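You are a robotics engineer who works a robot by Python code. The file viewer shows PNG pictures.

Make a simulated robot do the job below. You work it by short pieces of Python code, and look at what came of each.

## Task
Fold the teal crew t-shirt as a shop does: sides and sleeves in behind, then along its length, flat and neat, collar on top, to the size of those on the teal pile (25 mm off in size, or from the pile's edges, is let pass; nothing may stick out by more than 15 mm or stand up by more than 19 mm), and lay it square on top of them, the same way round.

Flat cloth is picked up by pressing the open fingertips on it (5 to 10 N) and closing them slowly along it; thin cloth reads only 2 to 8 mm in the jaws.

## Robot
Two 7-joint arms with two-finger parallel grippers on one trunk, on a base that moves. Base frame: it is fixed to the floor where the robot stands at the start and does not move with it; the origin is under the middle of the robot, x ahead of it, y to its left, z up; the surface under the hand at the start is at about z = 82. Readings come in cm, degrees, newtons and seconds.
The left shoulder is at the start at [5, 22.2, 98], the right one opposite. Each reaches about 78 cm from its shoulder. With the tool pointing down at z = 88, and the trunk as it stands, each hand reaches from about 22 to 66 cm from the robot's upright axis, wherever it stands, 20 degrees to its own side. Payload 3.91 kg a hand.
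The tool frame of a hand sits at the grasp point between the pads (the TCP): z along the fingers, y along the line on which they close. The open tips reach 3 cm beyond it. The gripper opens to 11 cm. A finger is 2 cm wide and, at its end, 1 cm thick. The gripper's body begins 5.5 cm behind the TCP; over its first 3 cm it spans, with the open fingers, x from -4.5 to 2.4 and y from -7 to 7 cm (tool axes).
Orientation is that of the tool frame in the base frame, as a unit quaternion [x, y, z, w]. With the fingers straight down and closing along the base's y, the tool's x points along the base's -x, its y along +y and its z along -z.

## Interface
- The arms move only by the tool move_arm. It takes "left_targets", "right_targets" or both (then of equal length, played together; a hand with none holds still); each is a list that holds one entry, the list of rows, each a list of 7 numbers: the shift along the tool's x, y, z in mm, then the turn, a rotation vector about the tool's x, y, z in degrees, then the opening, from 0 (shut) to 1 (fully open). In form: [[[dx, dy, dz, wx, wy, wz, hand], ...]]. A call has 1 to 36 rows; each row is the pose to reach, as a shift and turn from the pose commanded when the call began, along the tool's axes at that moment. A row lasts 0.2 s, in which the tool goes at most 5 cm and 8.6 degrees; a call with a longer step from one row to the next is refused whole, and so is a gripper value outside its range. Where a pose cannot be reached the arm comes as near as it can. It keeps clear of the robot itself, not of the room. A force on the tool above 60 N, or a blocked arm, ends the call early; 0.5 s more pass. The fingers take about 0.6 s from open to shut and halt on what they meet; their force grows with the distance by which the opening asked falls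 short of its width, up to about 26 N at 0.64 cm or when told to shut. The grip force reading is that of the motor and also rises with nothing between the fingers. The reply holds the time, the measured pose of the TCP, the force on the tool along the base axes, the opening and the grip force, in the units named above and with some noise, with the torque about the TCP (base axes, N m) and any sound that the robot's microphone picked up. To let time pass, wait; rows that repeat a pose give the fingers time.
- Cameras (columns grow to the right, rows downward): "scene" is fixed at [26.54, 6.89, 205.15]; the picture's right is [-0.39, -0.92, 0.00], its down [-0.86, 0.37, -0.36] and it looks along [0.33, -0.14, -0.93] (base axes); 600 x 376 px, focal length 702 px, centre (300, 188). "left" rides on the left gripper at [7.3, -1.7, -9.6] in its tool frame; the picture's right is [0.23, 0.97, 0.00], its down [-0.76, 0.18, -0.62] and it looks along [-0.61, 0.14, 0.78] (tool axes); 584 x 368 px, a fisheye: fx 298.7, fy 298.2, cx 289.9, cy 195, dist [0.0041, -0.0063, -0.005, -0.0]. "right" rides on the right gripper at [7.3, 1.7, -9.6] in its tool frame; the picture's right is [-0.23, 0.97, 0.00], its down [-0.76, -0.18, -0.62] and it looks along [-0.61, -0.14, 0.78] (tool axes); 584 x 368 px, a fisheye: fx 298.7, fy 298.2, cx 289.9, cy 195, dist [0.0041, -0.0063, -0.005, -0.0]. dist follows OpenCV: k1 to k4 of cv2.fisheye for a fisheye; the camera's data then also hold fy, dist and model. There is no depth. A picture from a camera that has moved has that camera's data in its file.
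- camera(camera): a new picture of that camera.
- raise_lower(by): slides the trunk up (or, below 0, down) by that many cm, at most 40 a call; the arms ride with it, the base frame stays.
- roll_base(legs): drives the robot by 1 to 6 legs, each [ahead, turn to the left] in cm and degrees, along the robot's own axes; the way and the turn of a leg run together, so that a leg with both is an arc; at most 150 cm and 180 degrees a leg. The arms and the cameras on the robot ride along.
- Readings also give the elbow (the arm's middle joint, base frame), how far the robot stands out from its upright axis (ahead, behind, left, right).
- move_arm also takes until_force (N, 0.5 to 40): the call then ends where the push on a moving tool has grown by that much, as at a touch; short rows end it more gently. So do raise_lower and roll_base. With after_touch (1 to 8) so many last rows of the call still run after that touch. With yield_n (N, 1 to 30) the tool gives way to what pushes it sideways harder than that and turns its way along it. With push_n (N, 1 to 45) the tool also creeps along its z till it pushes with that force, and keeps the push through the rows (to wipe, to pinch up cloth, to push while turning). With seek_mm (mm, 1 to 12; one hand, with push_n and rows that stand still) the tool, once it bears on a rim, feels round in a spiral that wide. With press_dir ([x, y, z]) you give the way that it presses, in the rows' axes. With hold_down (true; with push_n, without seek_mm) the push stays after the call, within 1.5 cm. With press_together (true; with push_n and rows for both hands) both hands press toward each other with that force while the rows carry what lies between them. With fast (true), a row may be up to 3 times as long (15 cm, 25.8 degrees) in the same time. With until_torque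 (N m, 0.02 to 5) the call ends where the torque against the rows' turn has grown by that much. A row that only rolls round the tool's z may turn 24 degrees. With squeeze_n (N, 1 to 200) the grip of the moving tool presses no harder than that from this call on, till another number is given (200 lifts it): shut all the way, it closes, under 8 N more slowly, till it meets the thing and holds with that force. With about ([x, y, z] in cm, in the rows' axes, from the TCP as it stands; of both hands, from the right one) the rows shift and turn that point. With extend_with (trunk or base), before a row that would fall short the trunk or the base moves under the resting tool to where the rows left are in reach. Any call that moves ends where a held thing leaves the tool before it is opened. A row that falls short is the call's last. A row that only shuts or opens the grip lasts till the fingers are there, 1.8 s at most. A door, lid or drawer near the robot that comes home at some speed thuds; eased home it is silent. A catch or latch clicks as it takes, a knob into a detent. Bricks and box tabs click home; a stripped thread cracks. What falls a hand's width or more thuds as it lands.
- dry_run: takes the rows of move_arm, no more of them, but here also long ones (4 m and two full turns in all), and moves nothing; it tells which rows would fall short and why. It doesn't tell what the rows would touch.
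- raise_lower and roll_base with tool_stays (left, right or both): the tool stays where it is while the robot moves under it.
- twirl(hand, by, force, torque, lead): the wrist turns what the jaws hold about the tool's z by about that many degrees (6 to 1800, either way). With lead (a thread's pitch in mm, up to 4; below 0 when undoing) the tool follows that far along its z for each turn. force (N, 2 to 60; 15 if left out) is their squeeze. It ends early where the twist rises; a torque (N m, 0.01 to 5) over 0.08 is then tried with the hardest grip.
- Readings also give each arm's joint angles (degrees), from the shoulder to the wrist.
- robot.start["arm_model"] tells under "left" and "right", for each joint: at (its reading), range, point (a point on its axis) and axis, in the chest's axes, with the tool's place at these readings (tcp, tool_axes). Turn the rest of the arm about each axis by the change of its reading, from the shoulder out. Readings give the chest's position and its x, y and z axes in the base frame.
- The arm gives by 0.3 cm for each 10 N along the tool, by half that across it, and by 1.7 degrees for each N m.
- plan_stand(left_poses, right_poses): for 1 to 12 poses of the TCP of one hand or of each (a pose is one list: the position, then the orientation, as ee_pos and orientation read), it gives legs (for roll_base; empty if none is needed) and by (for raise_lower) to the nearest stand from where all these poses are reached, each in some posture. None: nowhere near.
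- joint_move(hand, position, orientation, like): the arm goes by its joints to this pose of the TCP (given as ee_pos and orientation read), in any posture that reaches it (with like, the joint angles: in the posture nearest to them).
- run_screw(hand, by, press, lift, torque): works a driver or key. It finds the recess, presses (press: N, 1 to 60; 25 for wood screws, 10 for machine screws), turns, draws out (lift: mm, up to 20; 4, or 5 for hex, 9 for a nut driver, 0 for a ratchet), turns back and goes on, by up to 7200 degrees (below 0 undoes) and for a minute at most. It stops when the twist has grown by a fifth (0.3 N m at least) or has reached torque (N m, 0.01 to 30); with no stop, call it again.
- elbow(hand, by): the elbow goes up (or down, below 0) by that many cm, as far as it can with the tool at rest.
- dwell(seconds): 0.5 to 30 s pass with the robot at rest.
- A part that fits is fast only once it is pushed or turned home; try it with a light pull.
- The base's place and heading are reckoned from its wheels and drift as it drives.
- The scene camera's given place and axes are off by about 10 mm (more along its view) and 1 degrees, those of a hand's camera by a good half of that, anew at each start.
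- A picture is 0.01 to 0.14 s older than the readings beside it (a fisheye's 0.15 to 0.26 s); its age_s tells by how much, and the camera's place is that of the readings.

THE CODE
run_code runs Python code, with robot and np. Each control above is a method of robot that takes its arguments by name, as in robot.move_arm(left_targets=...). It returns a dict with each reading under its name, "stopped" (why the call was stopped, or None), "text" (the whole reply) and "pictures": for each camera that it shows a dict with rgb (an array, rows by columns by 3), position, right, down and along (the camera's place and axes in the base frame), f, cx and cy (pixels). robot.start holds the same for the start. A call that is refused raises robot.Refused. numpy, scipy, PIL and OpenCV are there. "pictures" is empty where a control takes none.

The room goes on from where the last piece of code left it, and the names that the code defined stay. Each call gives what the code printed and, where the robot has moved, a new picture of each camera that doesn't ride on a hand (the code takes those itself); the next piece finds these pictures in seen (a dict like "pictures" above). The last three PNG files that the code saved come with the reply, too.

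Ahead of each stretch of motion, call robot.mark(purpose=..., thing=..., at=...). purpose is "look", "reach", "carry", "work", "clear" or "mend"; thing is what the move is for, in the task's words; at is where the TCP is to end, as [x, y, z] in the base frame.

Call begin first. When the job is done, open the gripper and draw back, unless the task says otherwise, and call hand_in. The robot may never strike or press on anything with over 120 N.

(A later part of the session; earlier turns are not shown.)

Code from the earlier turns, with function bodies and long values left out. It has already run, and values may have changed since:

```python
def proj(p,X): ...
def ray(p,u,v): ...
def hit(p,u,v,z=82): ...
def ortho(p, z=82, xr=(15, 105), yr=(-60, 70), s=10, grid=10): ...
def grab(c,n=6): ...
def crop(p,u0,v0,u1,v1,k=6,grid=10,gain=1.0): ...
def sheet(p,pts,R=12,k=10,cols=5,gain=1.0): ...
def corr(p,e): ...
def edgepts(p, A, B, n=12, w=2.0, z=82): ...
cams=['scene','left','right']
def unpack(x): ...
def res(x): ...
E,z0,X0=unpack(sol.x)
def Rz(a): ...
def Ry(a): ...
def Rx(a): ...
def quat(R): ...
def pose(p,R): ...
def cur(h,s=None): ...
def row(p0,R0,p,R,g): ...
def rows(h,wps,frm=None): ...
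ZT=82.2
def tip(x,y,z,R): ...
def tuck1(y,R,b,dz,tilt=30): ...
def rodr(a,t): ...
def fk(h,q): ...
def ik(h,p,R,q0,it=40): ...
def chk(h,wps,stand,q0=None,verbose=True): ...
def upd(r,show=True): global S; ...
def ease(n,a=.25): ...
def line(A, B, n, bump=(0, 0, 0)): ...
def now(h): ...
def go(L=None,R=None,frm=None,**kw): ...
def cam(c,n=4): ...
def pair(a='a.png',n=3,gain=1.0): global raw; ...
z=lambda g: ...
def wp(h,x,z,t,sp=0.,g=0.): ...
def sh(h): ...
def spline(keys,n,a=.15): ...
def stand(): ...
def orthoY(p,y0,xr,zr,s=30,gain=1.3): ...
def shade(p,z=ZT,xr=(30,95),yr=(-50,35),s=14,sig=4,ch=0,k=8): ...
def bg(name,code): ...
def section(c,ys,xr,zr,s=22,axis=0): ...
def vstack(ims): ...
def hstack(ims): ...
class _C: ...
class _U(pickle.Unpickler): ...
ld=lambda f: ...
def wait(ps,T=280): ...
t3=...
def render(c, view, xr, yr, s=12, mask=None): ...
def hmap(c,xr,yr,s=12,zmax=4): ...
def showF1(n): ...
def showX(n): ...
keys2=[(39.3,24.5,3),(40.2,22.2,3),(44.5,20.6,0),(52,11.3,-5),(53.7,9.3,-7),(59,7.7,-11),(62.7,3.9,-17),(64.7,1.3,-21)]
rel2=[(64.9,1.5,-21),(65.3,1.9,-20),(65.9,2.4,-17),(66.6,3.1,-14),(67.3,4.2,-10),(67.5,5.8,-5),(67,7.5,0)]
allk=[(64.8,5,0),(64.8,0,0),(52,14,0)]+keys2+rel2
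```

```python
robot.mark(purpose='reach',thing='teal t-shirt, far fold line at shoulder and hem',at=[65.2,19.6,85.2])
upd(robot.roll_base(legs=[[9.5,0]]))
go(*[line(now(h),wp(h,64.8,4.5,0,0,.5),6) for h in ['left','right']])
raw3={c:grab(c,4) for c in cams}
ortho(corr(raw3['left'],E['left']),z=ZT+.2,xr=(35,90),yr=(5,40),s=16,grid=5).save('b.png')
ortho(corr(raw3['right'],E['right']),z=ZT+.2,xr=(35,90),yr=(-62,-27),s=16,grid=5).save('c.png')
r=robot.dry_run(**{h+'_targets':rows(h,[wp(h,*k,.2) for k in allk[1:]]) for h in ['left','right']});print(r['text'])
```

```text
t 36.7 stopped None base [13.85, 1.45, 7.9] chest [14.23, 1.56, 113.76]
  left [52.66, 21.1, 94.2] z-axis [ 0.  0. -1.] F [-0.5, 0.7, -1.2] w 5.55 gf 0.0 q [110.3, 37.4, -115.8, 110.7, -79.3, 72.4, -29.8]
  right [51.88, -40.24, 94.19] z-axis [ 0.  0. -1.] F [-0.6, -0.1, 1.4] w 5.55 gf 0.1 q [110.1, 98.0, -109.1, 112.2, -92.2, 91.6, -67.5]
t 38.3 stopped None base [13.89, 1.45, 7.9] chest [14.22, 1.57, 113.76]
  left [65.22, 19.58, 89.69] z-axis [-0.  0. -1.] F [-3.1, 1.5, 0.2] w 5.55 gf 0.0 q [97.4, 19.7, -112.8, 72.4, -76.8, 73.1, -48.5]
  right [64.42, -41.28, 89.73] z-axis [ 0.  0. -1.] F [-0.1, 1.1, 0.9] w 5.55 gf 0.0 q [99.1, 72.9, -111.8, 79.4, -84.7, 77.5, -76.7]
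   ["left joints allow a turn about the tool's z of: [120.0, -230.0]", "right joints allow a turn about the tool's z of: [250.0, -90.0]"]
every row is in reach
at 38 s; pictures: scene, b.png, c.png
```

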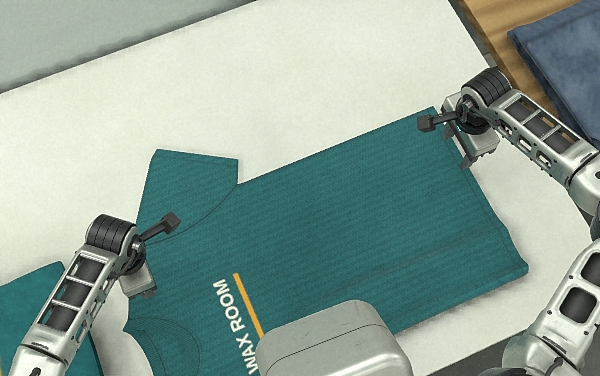

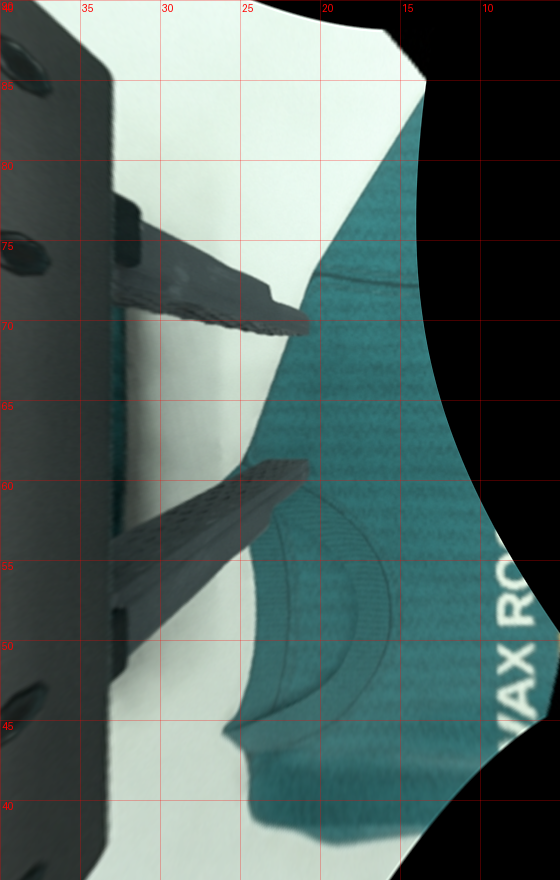

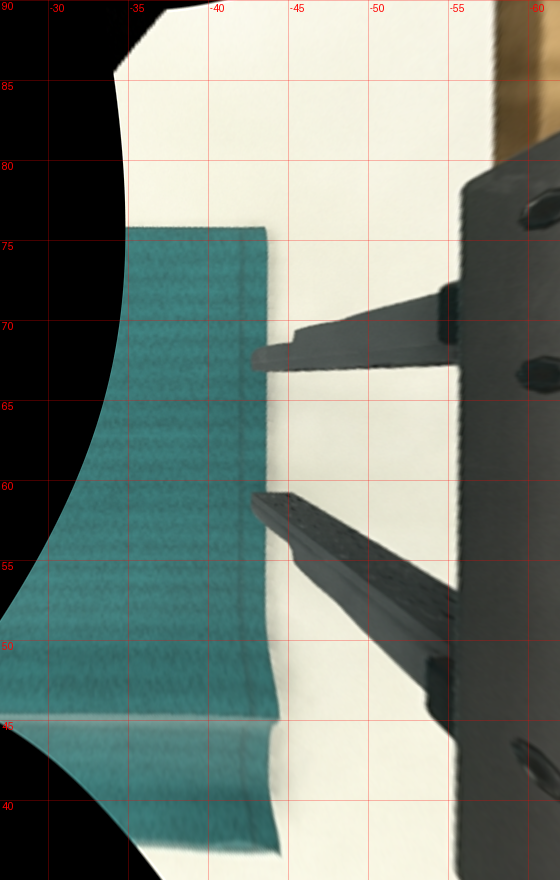

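```python
yL,yR=19.6,-41.2
go(*[line(now(h),wp(h,64.9,1.0,0,0,.5),4) for h in ['left','right']])
zr=lambda g:[0,0,0,0,0,0,float(g)]
rw=[zr(.5)]*6+[zr(g) for g in [.44,.38,.32,.26,.2,.14,0]]+[zr(0)]*2
upd(robot.move_arm(left_targets=[rw],right_targets=[rw],push_n=7))
pair();
```

```text
t 39.5 stopped None base [13.9, 1.45, 7.9] chest [14.24, 1.57, 113.79]
  left [65.33, 19.64, 86.22] z-axis [-0.  0. -1.] F [-1.3, -0.4, 2.1] w 5.55 gf 0.0 q [93.6, 18.7, -114.0, 70.4, -78.7, 69.9, -48.9]
  right [64.48, -41.23, 86.15] z-axis [-0.   -0.01 -1.  ] F [0.5, -1.2, 1.9] w 5.55 gf 0.1 q [96.6, 70.7, -116.1, 77.6, -83.6, 71.4, -76.4]
   ["left joints allow a turn about the tool's z of: [120.0, -230.0]", "right joints allow a turn about the tool's z of: [250.0, -90.0]"]
t 48.7 stopped None base [13.9, 1.45, 7.9] chest [14.14, 1.59, 113.79]
  left [65.29, 19.57, 85.2] z-axis [ 0. -0. -1.] F [-1.8, -0.2, 6.9] w 0.71 gf 4.1 q [92.3, 18.3, -114.1, 69.5, -79.2, 68.9, -49.1]
  right [64.51, -41.22, 85.27] z-axis [ 0. -0. -1.] F [-1.3, 0.0, 7.0] w 0.53 gf 7.2 q [95.0, 70.3, -115.9, 76.7, -83.2, 69.8, -76.8]
   ["left joints allow a turn about the tool's z of: [120.0, -230.0]", "right joints allow a turn about the tool's z of: [250.0, -90.0]"]
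at 49 s; pictures: scene, a.png
```

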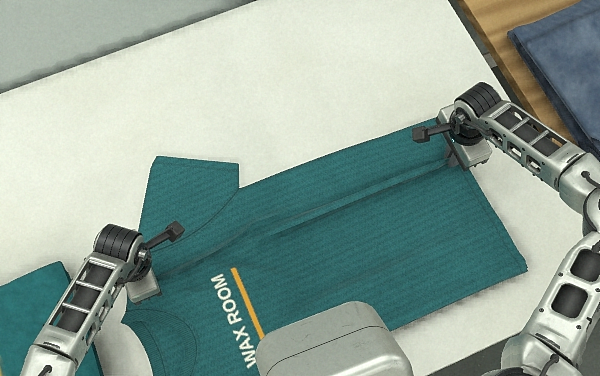

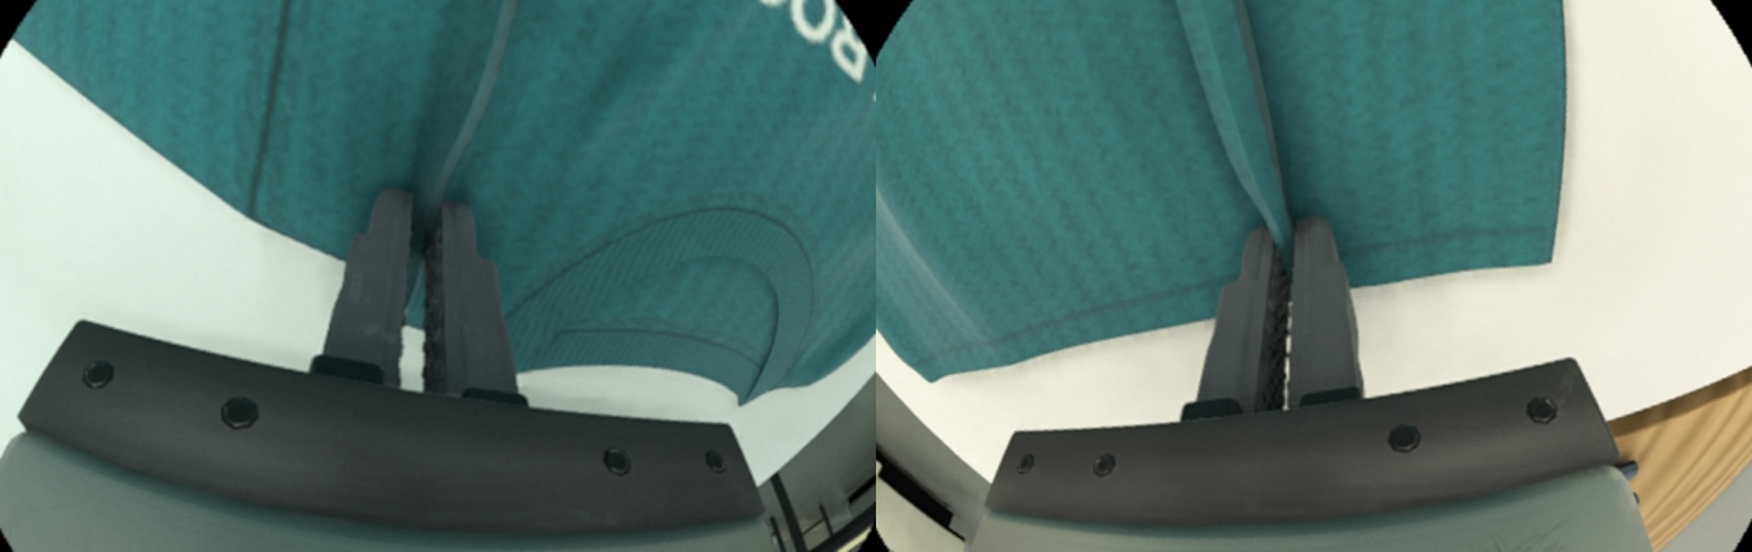

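```python
raw4=raw
ortho(corr(raw['scene'],E['scene']),z=ZT,xr=(25,100),yr=(-62,55),s=11,grid=5).save('a.png')
orthoY(corr(raw['right'],E['right']),-43.6,(34,76),(78,90)).save('b.png')
ortho(corr(raw['left'],E['left']),z=ZT+.2,xr=(35,90),yr=(5,40),s=16,grid=5).save('c.png')
```

```text
at 49 s; pictures: a.png, b.png, c.png
```

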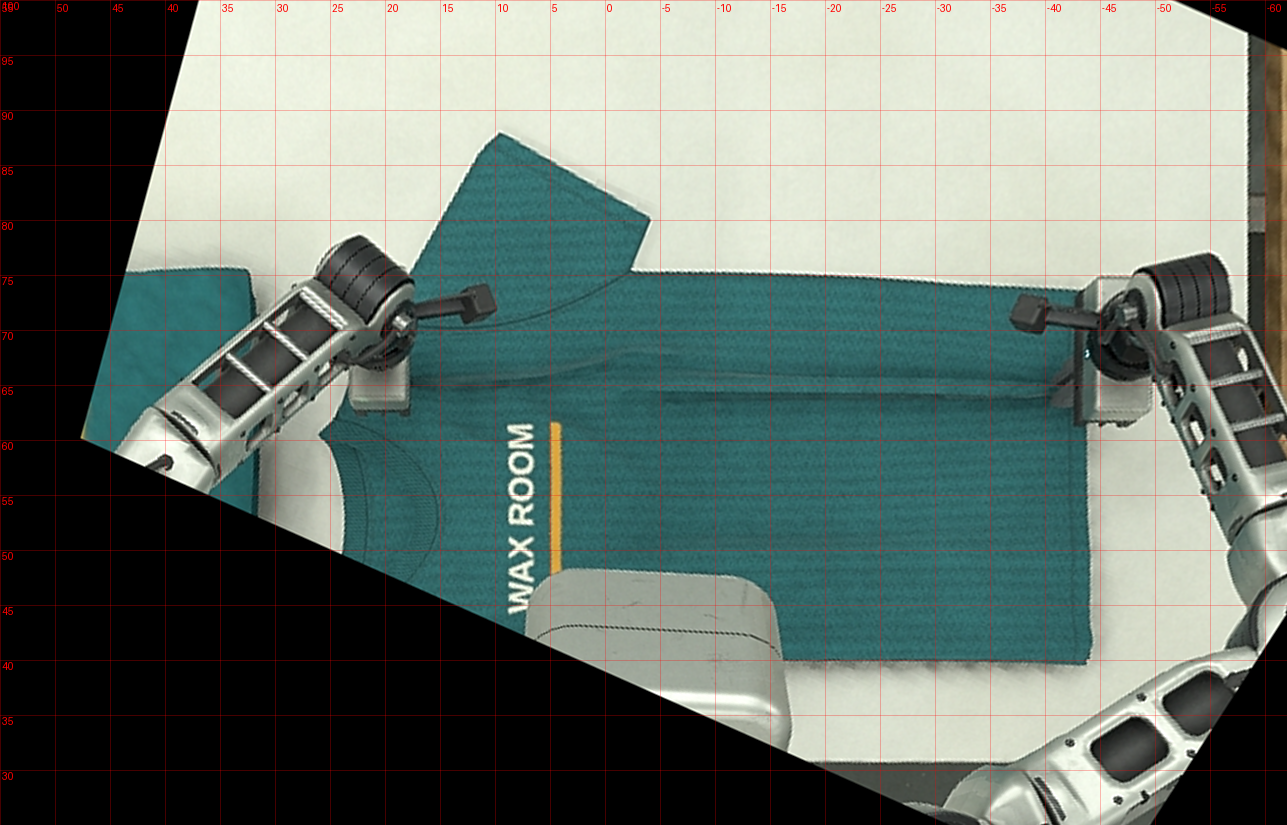

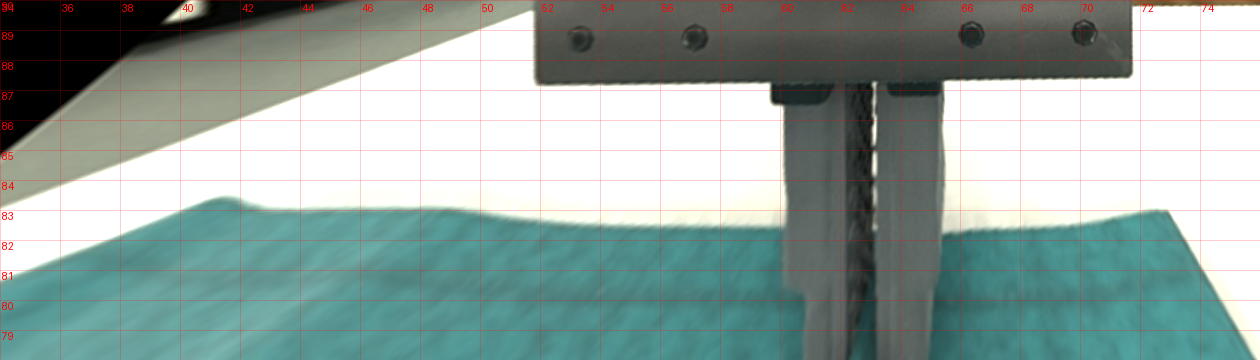

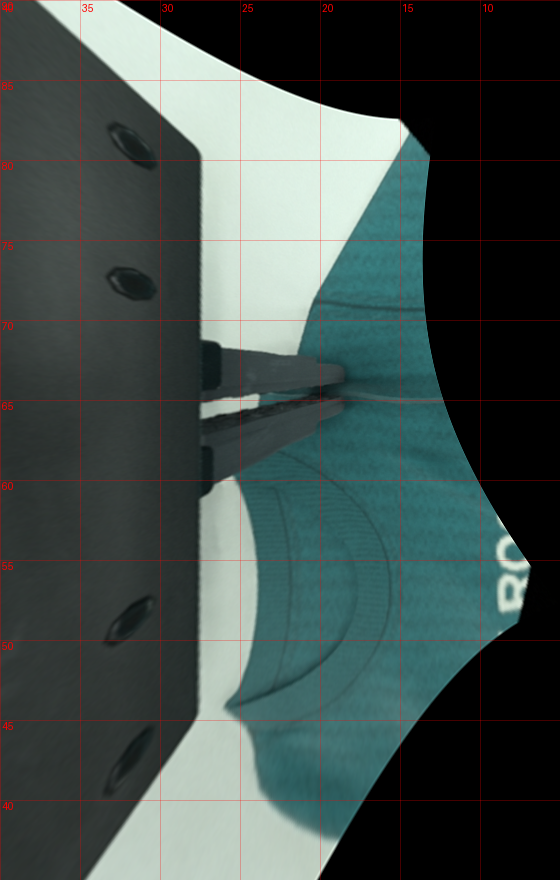

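```python
robot.mark(purpose='work',thing='teal t-shirt, far side and sleeve folded in behind',at=[66,19.8,86.3])
go(*[line(sh(h),wp(h,62.3,4,0,.2),4) for h in ['left','right']])
pair();
```

```text
t 50.0 stopped None base [13.9, 1.45, 7.9] chest [14.25, 1.57, 113.79]
  left [62.71, 19.86, 88.81] z-axis [-0. -0. -1.] F [-0.3, -0.1, -1.0] w 0.43 gf 26.1 q [97.7, 23.6, -113.5, 80.8, -79.2, 71.3, -43.9]
  right [61.86, -41.45, 89.0] z-axis [ 0. -0. -1.] F [0.7, -0.1, 0.9] w 0.47 gf 5.0 q [100.6, 77.7, -113.8, 86.2, -86.9, 76.7, -74.5]
   ["left joints allow a turn about the tool's z of: [120.0, -220.0]", "right joints allow a turn about the tool's z of: [240.0, -90.0]"]
at 50 s; pictures: scene, a.png
```

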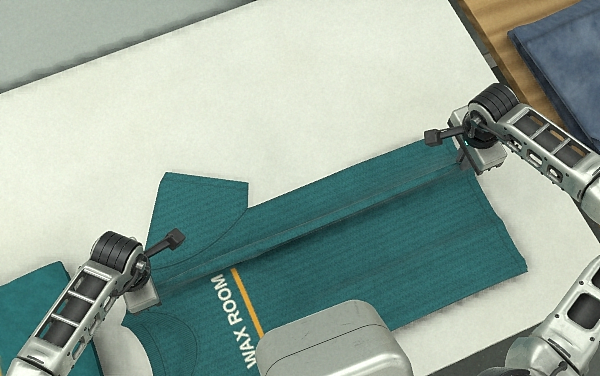

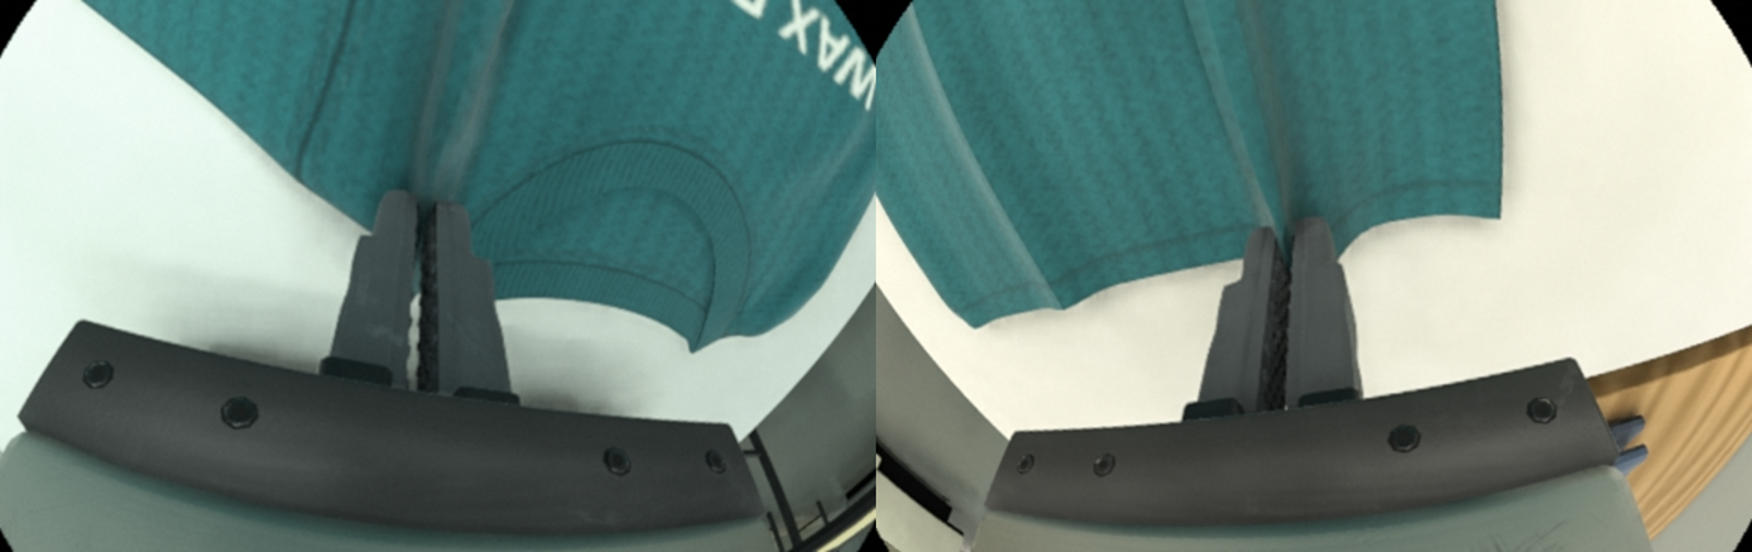

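```python
path=spline([(62.3,4,0),(52,14,0),(42,23,2),(39.3,24.5,3)],15,.2)
go(*[[wp(h,*k,.2) for k in path] for h in ['left','right']])
pair();raw5=raw
ortho(corr(raw['scene'],E['scene']),z=ZT,xr=(25,100),yr=(-62,55),s=11,grid=5).save('b.png')
```

```text
t 53.6 stopped None base [13.9, 1.46, 7.9] chest [14.23, 1.58, 113.81]
  left [39.46, 19.95, 109.65] z-axis [ 0.05 -0.   -1.  ] F [1.8, -0.3, -1.6] w 0.43 gf 25.4 q [132.6, 48.3, -98.7, 132.7, -56.3, 88.1, -16.7]
  right [38.87, -41.35, 109.74] z-axis [ 0.04  0.   -1.  ] F [0.1, 0.1, 0.5] w 0.47 gf 4.6 q [89.2, 118.2, -55.7, 124.9, -69.7, 114.4, -70.6]
   ["left joints allow a turn about the tool's z of: [170.0, -210.0]", "right joints allow a turn about the tool's z of: [260.0, -100.0]"]
at 54 s; pictures: scene, a.png, b.png
```

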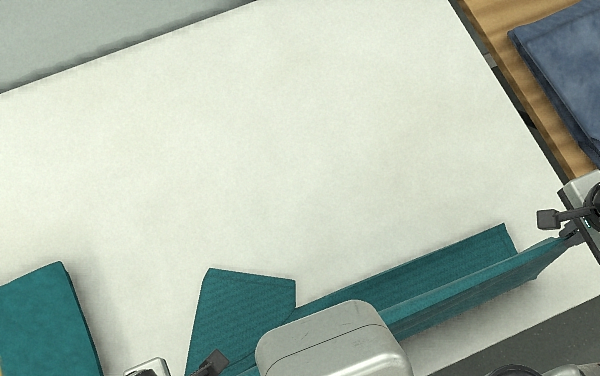

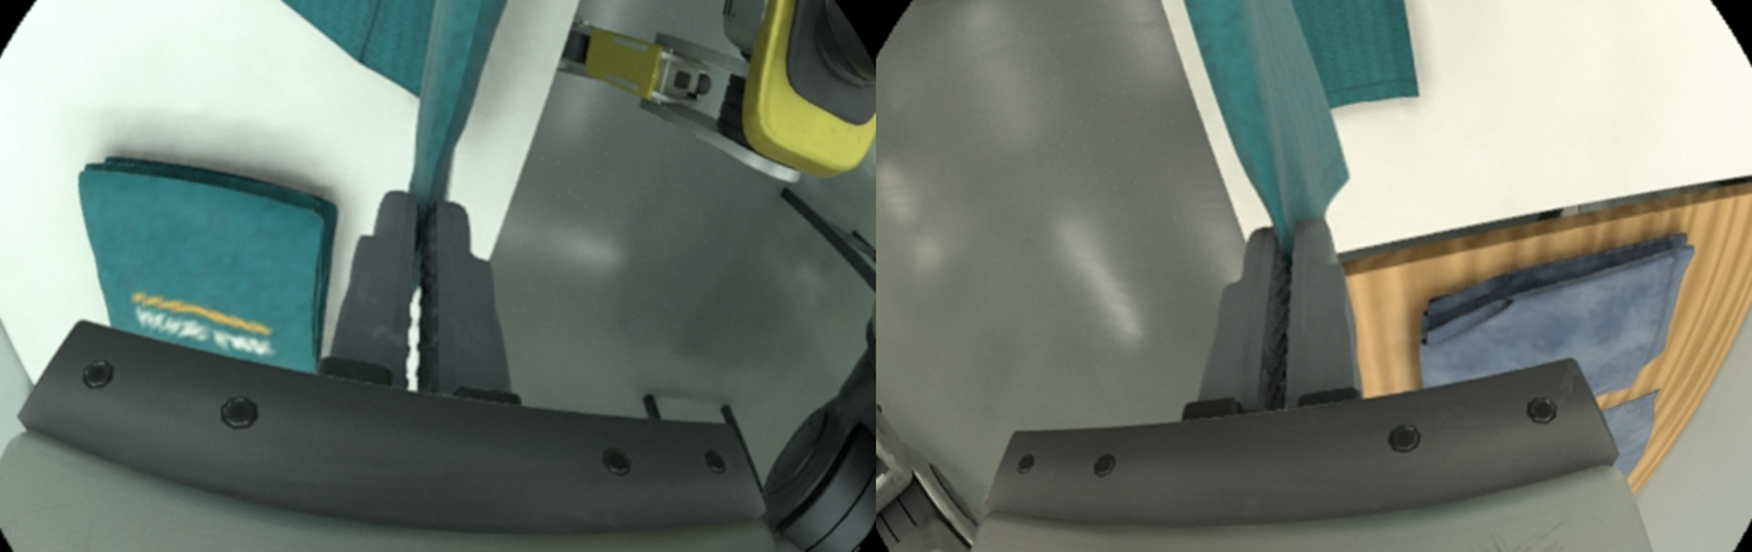

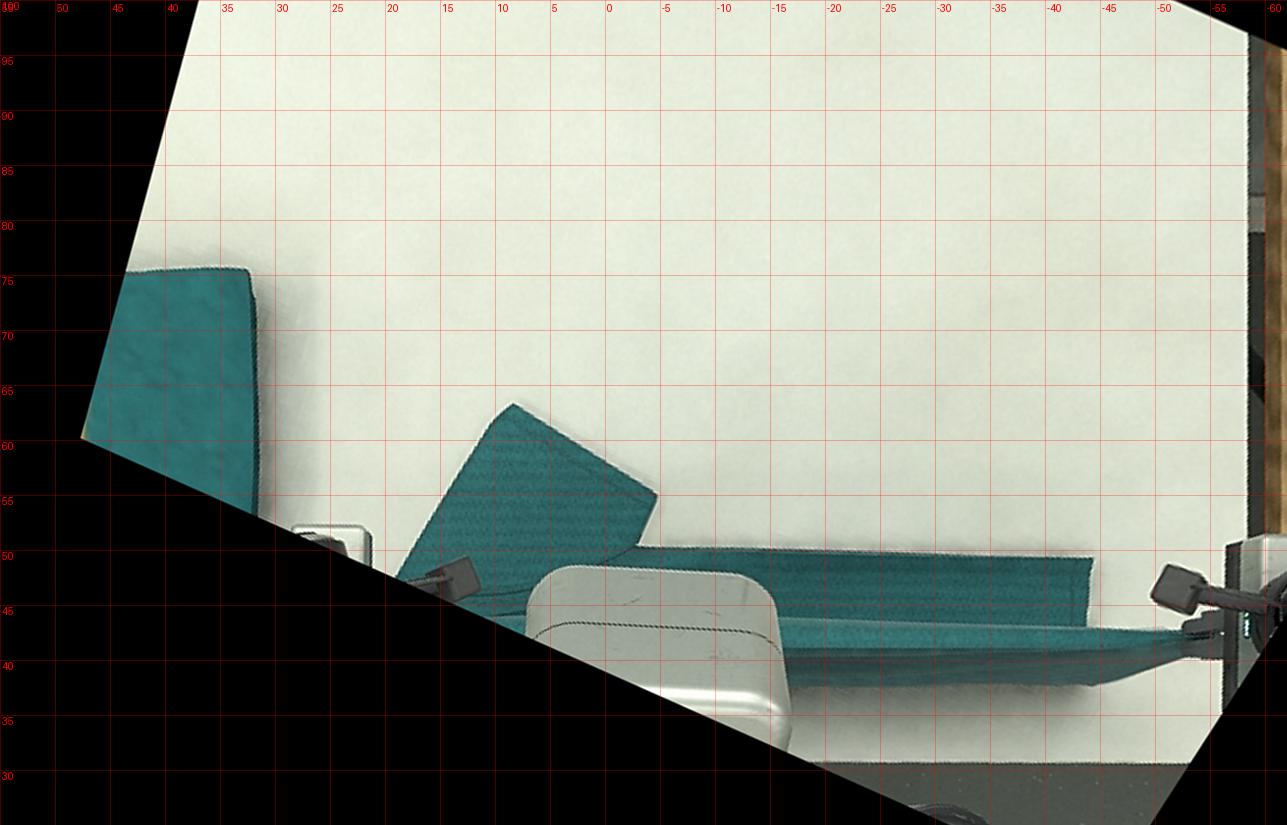

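```python
orthoY(corr(raw5['right'],E['right']),-43.6,(30,56),(78,112),s=28).save('a.png')
crop(raw5['right'],170,0,400,170,k=5,gain=1.5).save('b.png')
ortho(corr(raw5['left'],E['left']),z=87.0,xr=(35,85),yr=(15,65),s=18,grid=5).save('c.png')
```

```text
at 54 s; pictures: a.png, b.png, c.png
```

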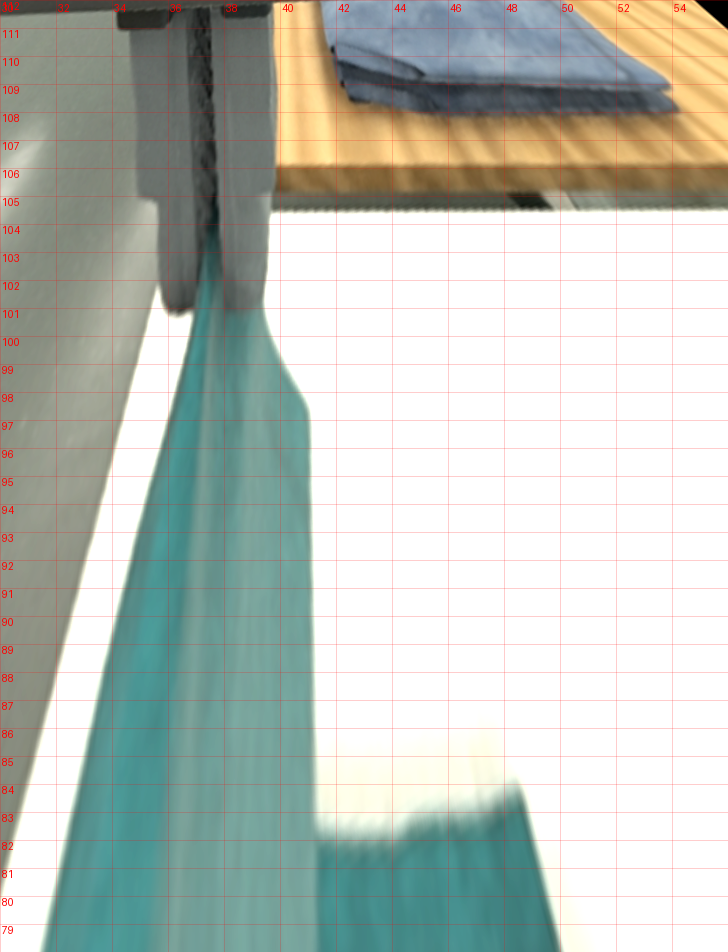

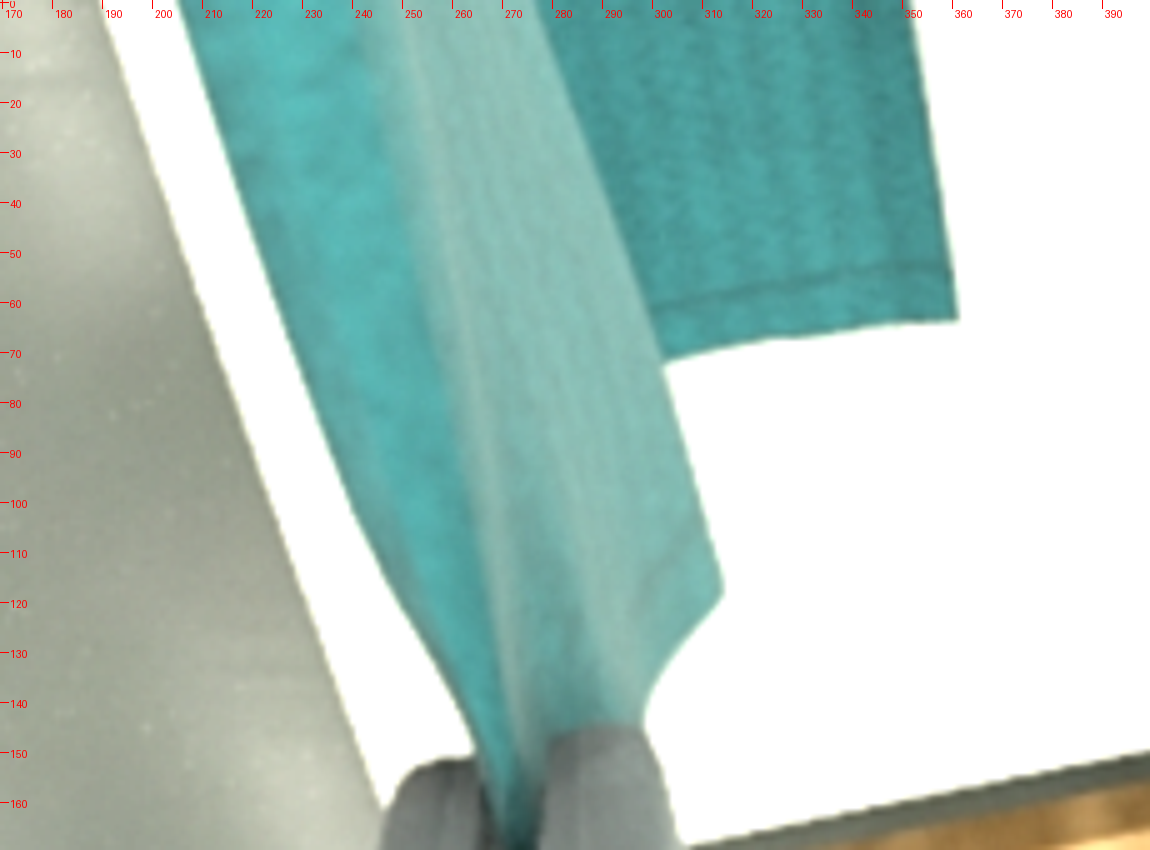

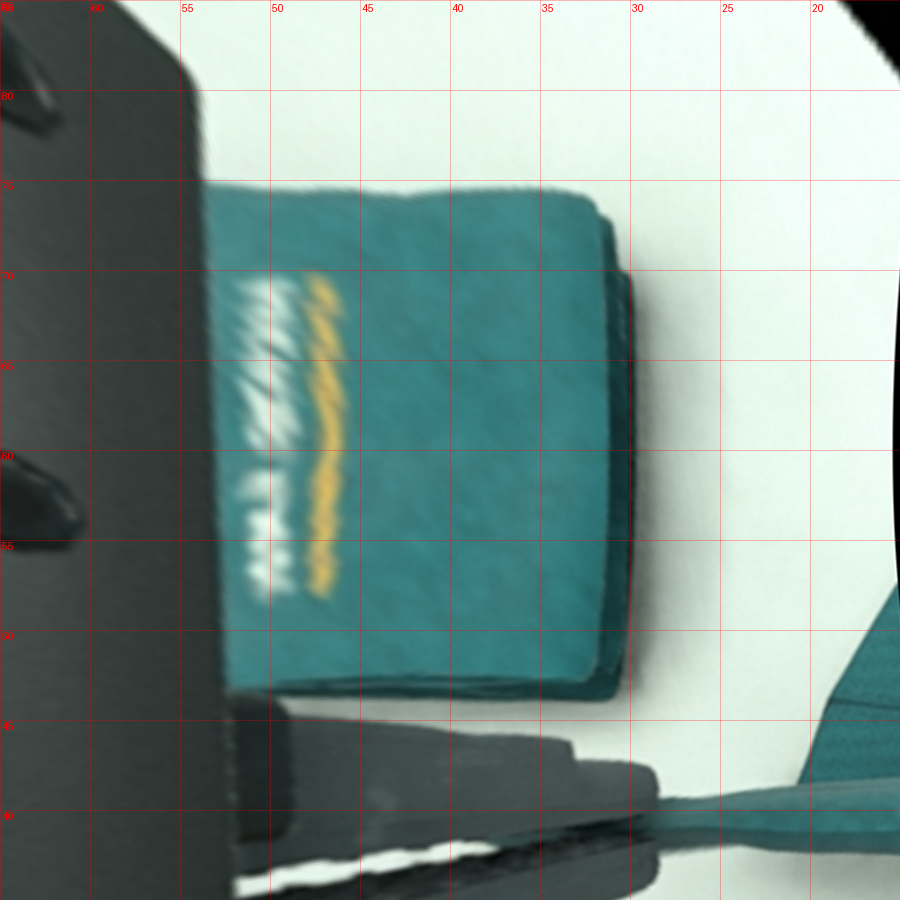

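```python
keys2=[(39.3,24.5,3),(39.9,22.9,2),(45.3,21.2,-1),(48.8,15.5,-6),(51.8,10.4,-11),(60,7.4,-15)]
keys2b=[(60,7.4,-15),(62.8,4.2,-18),(64.7,1.3,-21)]
path=spline(keys2,20,.15)
r=robot.dry_run(**{h+'_targets':rows(h,[wp(h,*k,.2) for k in path+keys2b[1:]+rel2]) for h in ['left','right']});print(r['text'])
if 'every row' in r['text']:
    go(*[[wp(h,*k,.2) for k in path] for h in ['left','right']])
    pair();raw6=raw
    ortho(corr(raw['scene'],E['scene']),z=ZT,xr=(25,100),yr=(-62,55),s=11,grid=5).save('b.png')
    orthoY(corr(raw['right'],E['right']),-43.6,(36,72),(78,95),s=30).save('c.png')
```

```text
every row is in reach
t 60.0 stopped None base [13.9, 1.45, 7.9] chest [14.24, 1.56, 113.68]
  left [61.27, 19.87, 92.5] z-axis [-0.25  0.   -0.97] F [-2.4, -0.5, -0.6] w 0.43 gf 26.0 q [98.5, 19.5, -110.6, 70.2, -66.9, 87.8, -51.5]
  right [60.43, -41.49, 92.63] z-axis [-0.25  0.   -0.97] F [0.0, 0.2, 0.4] w 0.47 gf 4.1 q [67.8, 71.4, -65.2, 77.3, -94.3, 106.3, -77.1]
   ["left joints allow a turn about the tool's z of: [120.0, -230.0]", "right joints allow a turn about the tool's z of: [250.0, -90.0]"]
at 60 s; pictures: scene, a.png, b.png, c.png
```

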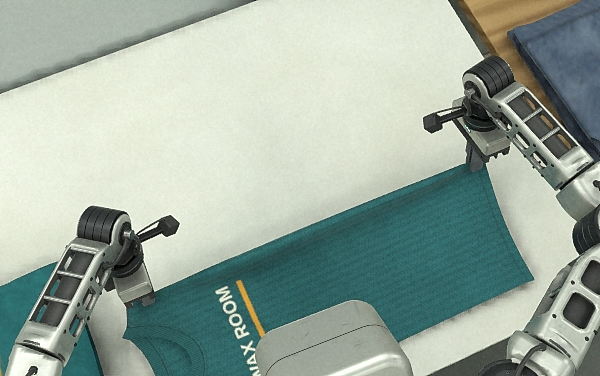

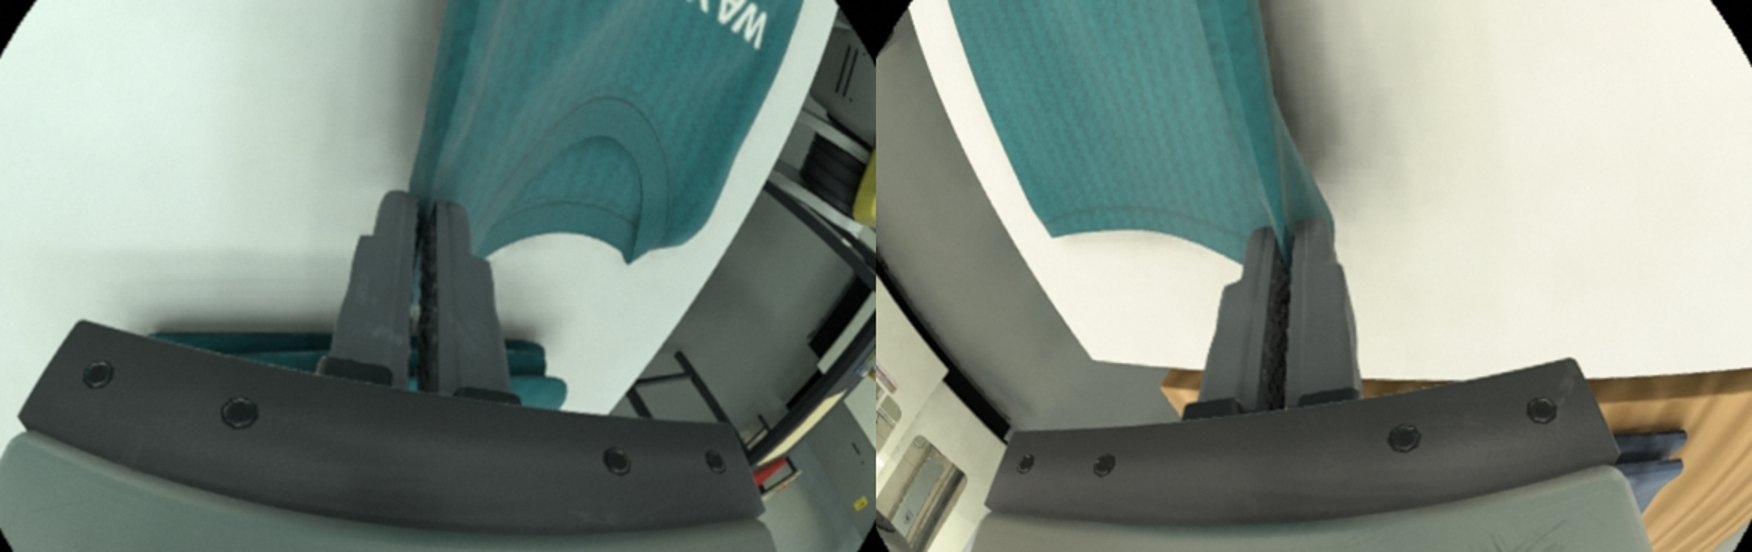

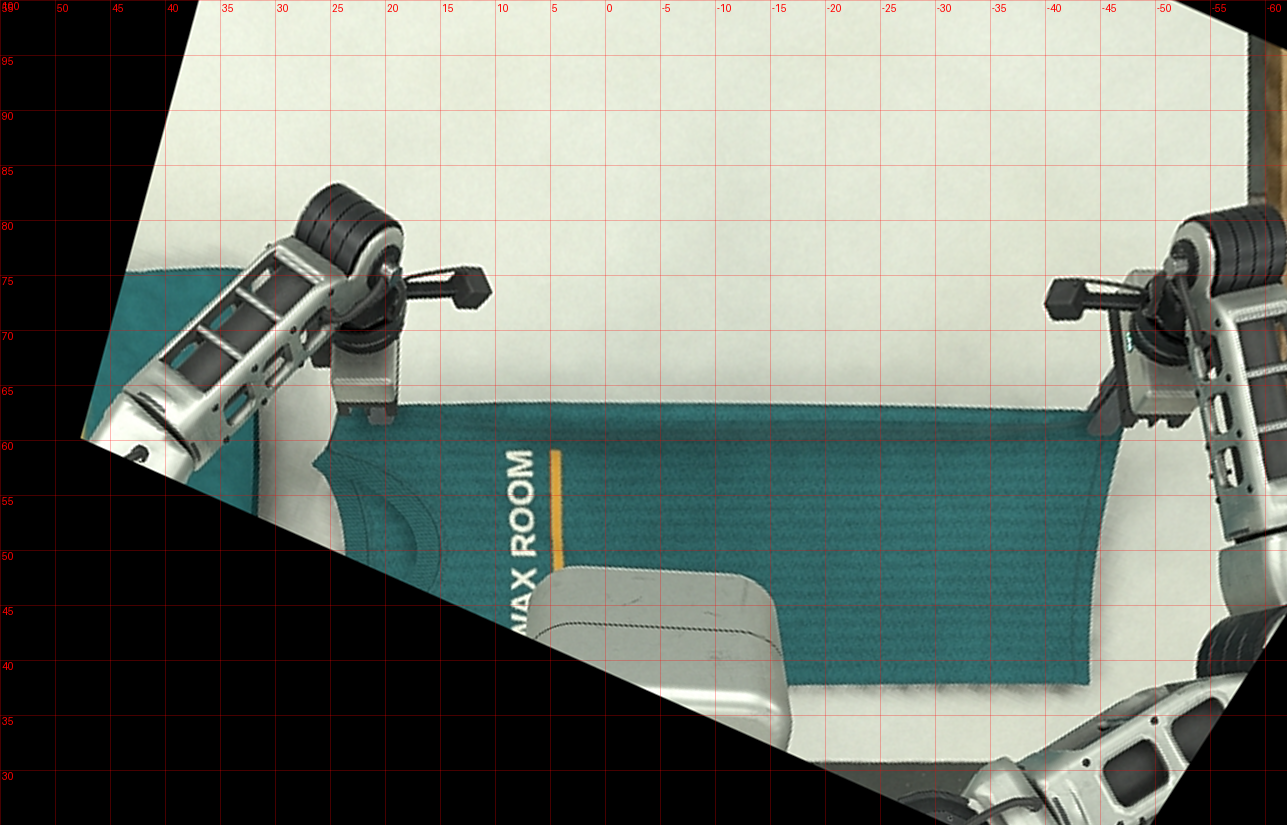

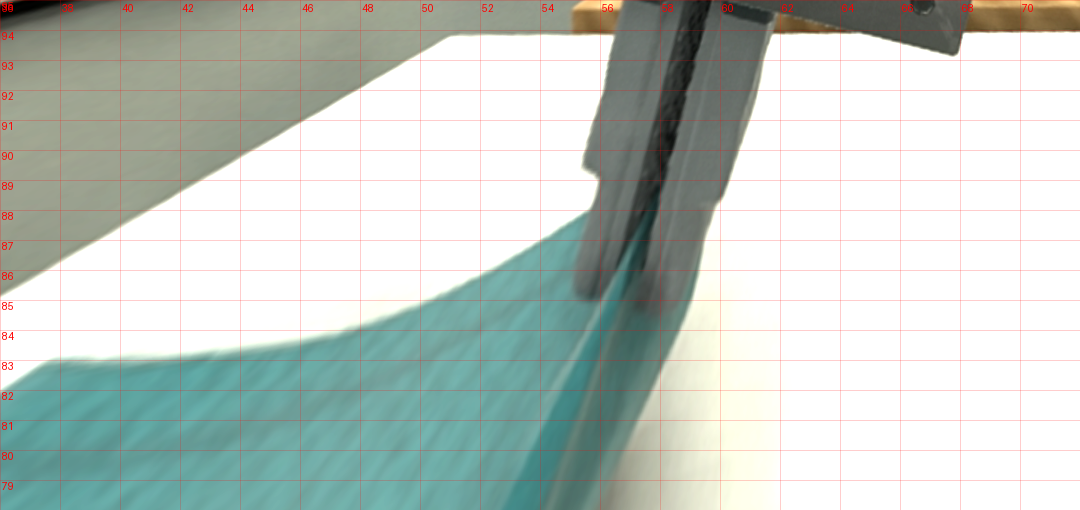

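```python
path=spline([(60,7.4,-15),(62.3,4.2,-19),(63.6,1.3,-23)],7,.25)
go(*[[wp(h,*k,.2) for k in path] for h in ['left','right']])
pair();raw7=raw
ortho(corr(raw['scene'],E['scene']),z=ZT+.5,xr=(25,85),yr=(-55,45),s=13,grid=5).save('b.png')
hstack([ortho(corr(raw['left'],E['left']),z=ZT+.7,xr=(32,72),yr=(5,35),s=20,grid=5),ortho(corr(raw['right'],E['right']),z=ZT+.7,xr=(32,72),yr=(-55,-25),s=20,grid=5)]).save('c.png')
```

```text
t 61.8 stopped None base [13.9, 1.45, 7.9] chest [14.24, 1.56, 113.68]
  left [65.11, 19.8, 86.28] z-axis [-0.39 -0.   -0.92] F [-0.7, 0.8, 0.9] w 0.4 gf 25.7 q [85.6, 2.1, -111.5, 31.4, -65.7, 96.7, -70.3]
  right [64.35, -41.42, 86.22] z-axis [-0.39 -0.   -0.92] F [-1.6, 1.4, 0.4] w 0.47 gf 4.6 q [68.4, 54.0, -69.9, 48.9, -100.6, 106.7, -88.7]
   ["left joints allow a turn about the tool's z of: [100.0, -240.0]", "right joints allow a turn about the tool's z of: [260.0, -80.0]"]
at 62 s; pictures: scene, a.png, b.png, c.png
```

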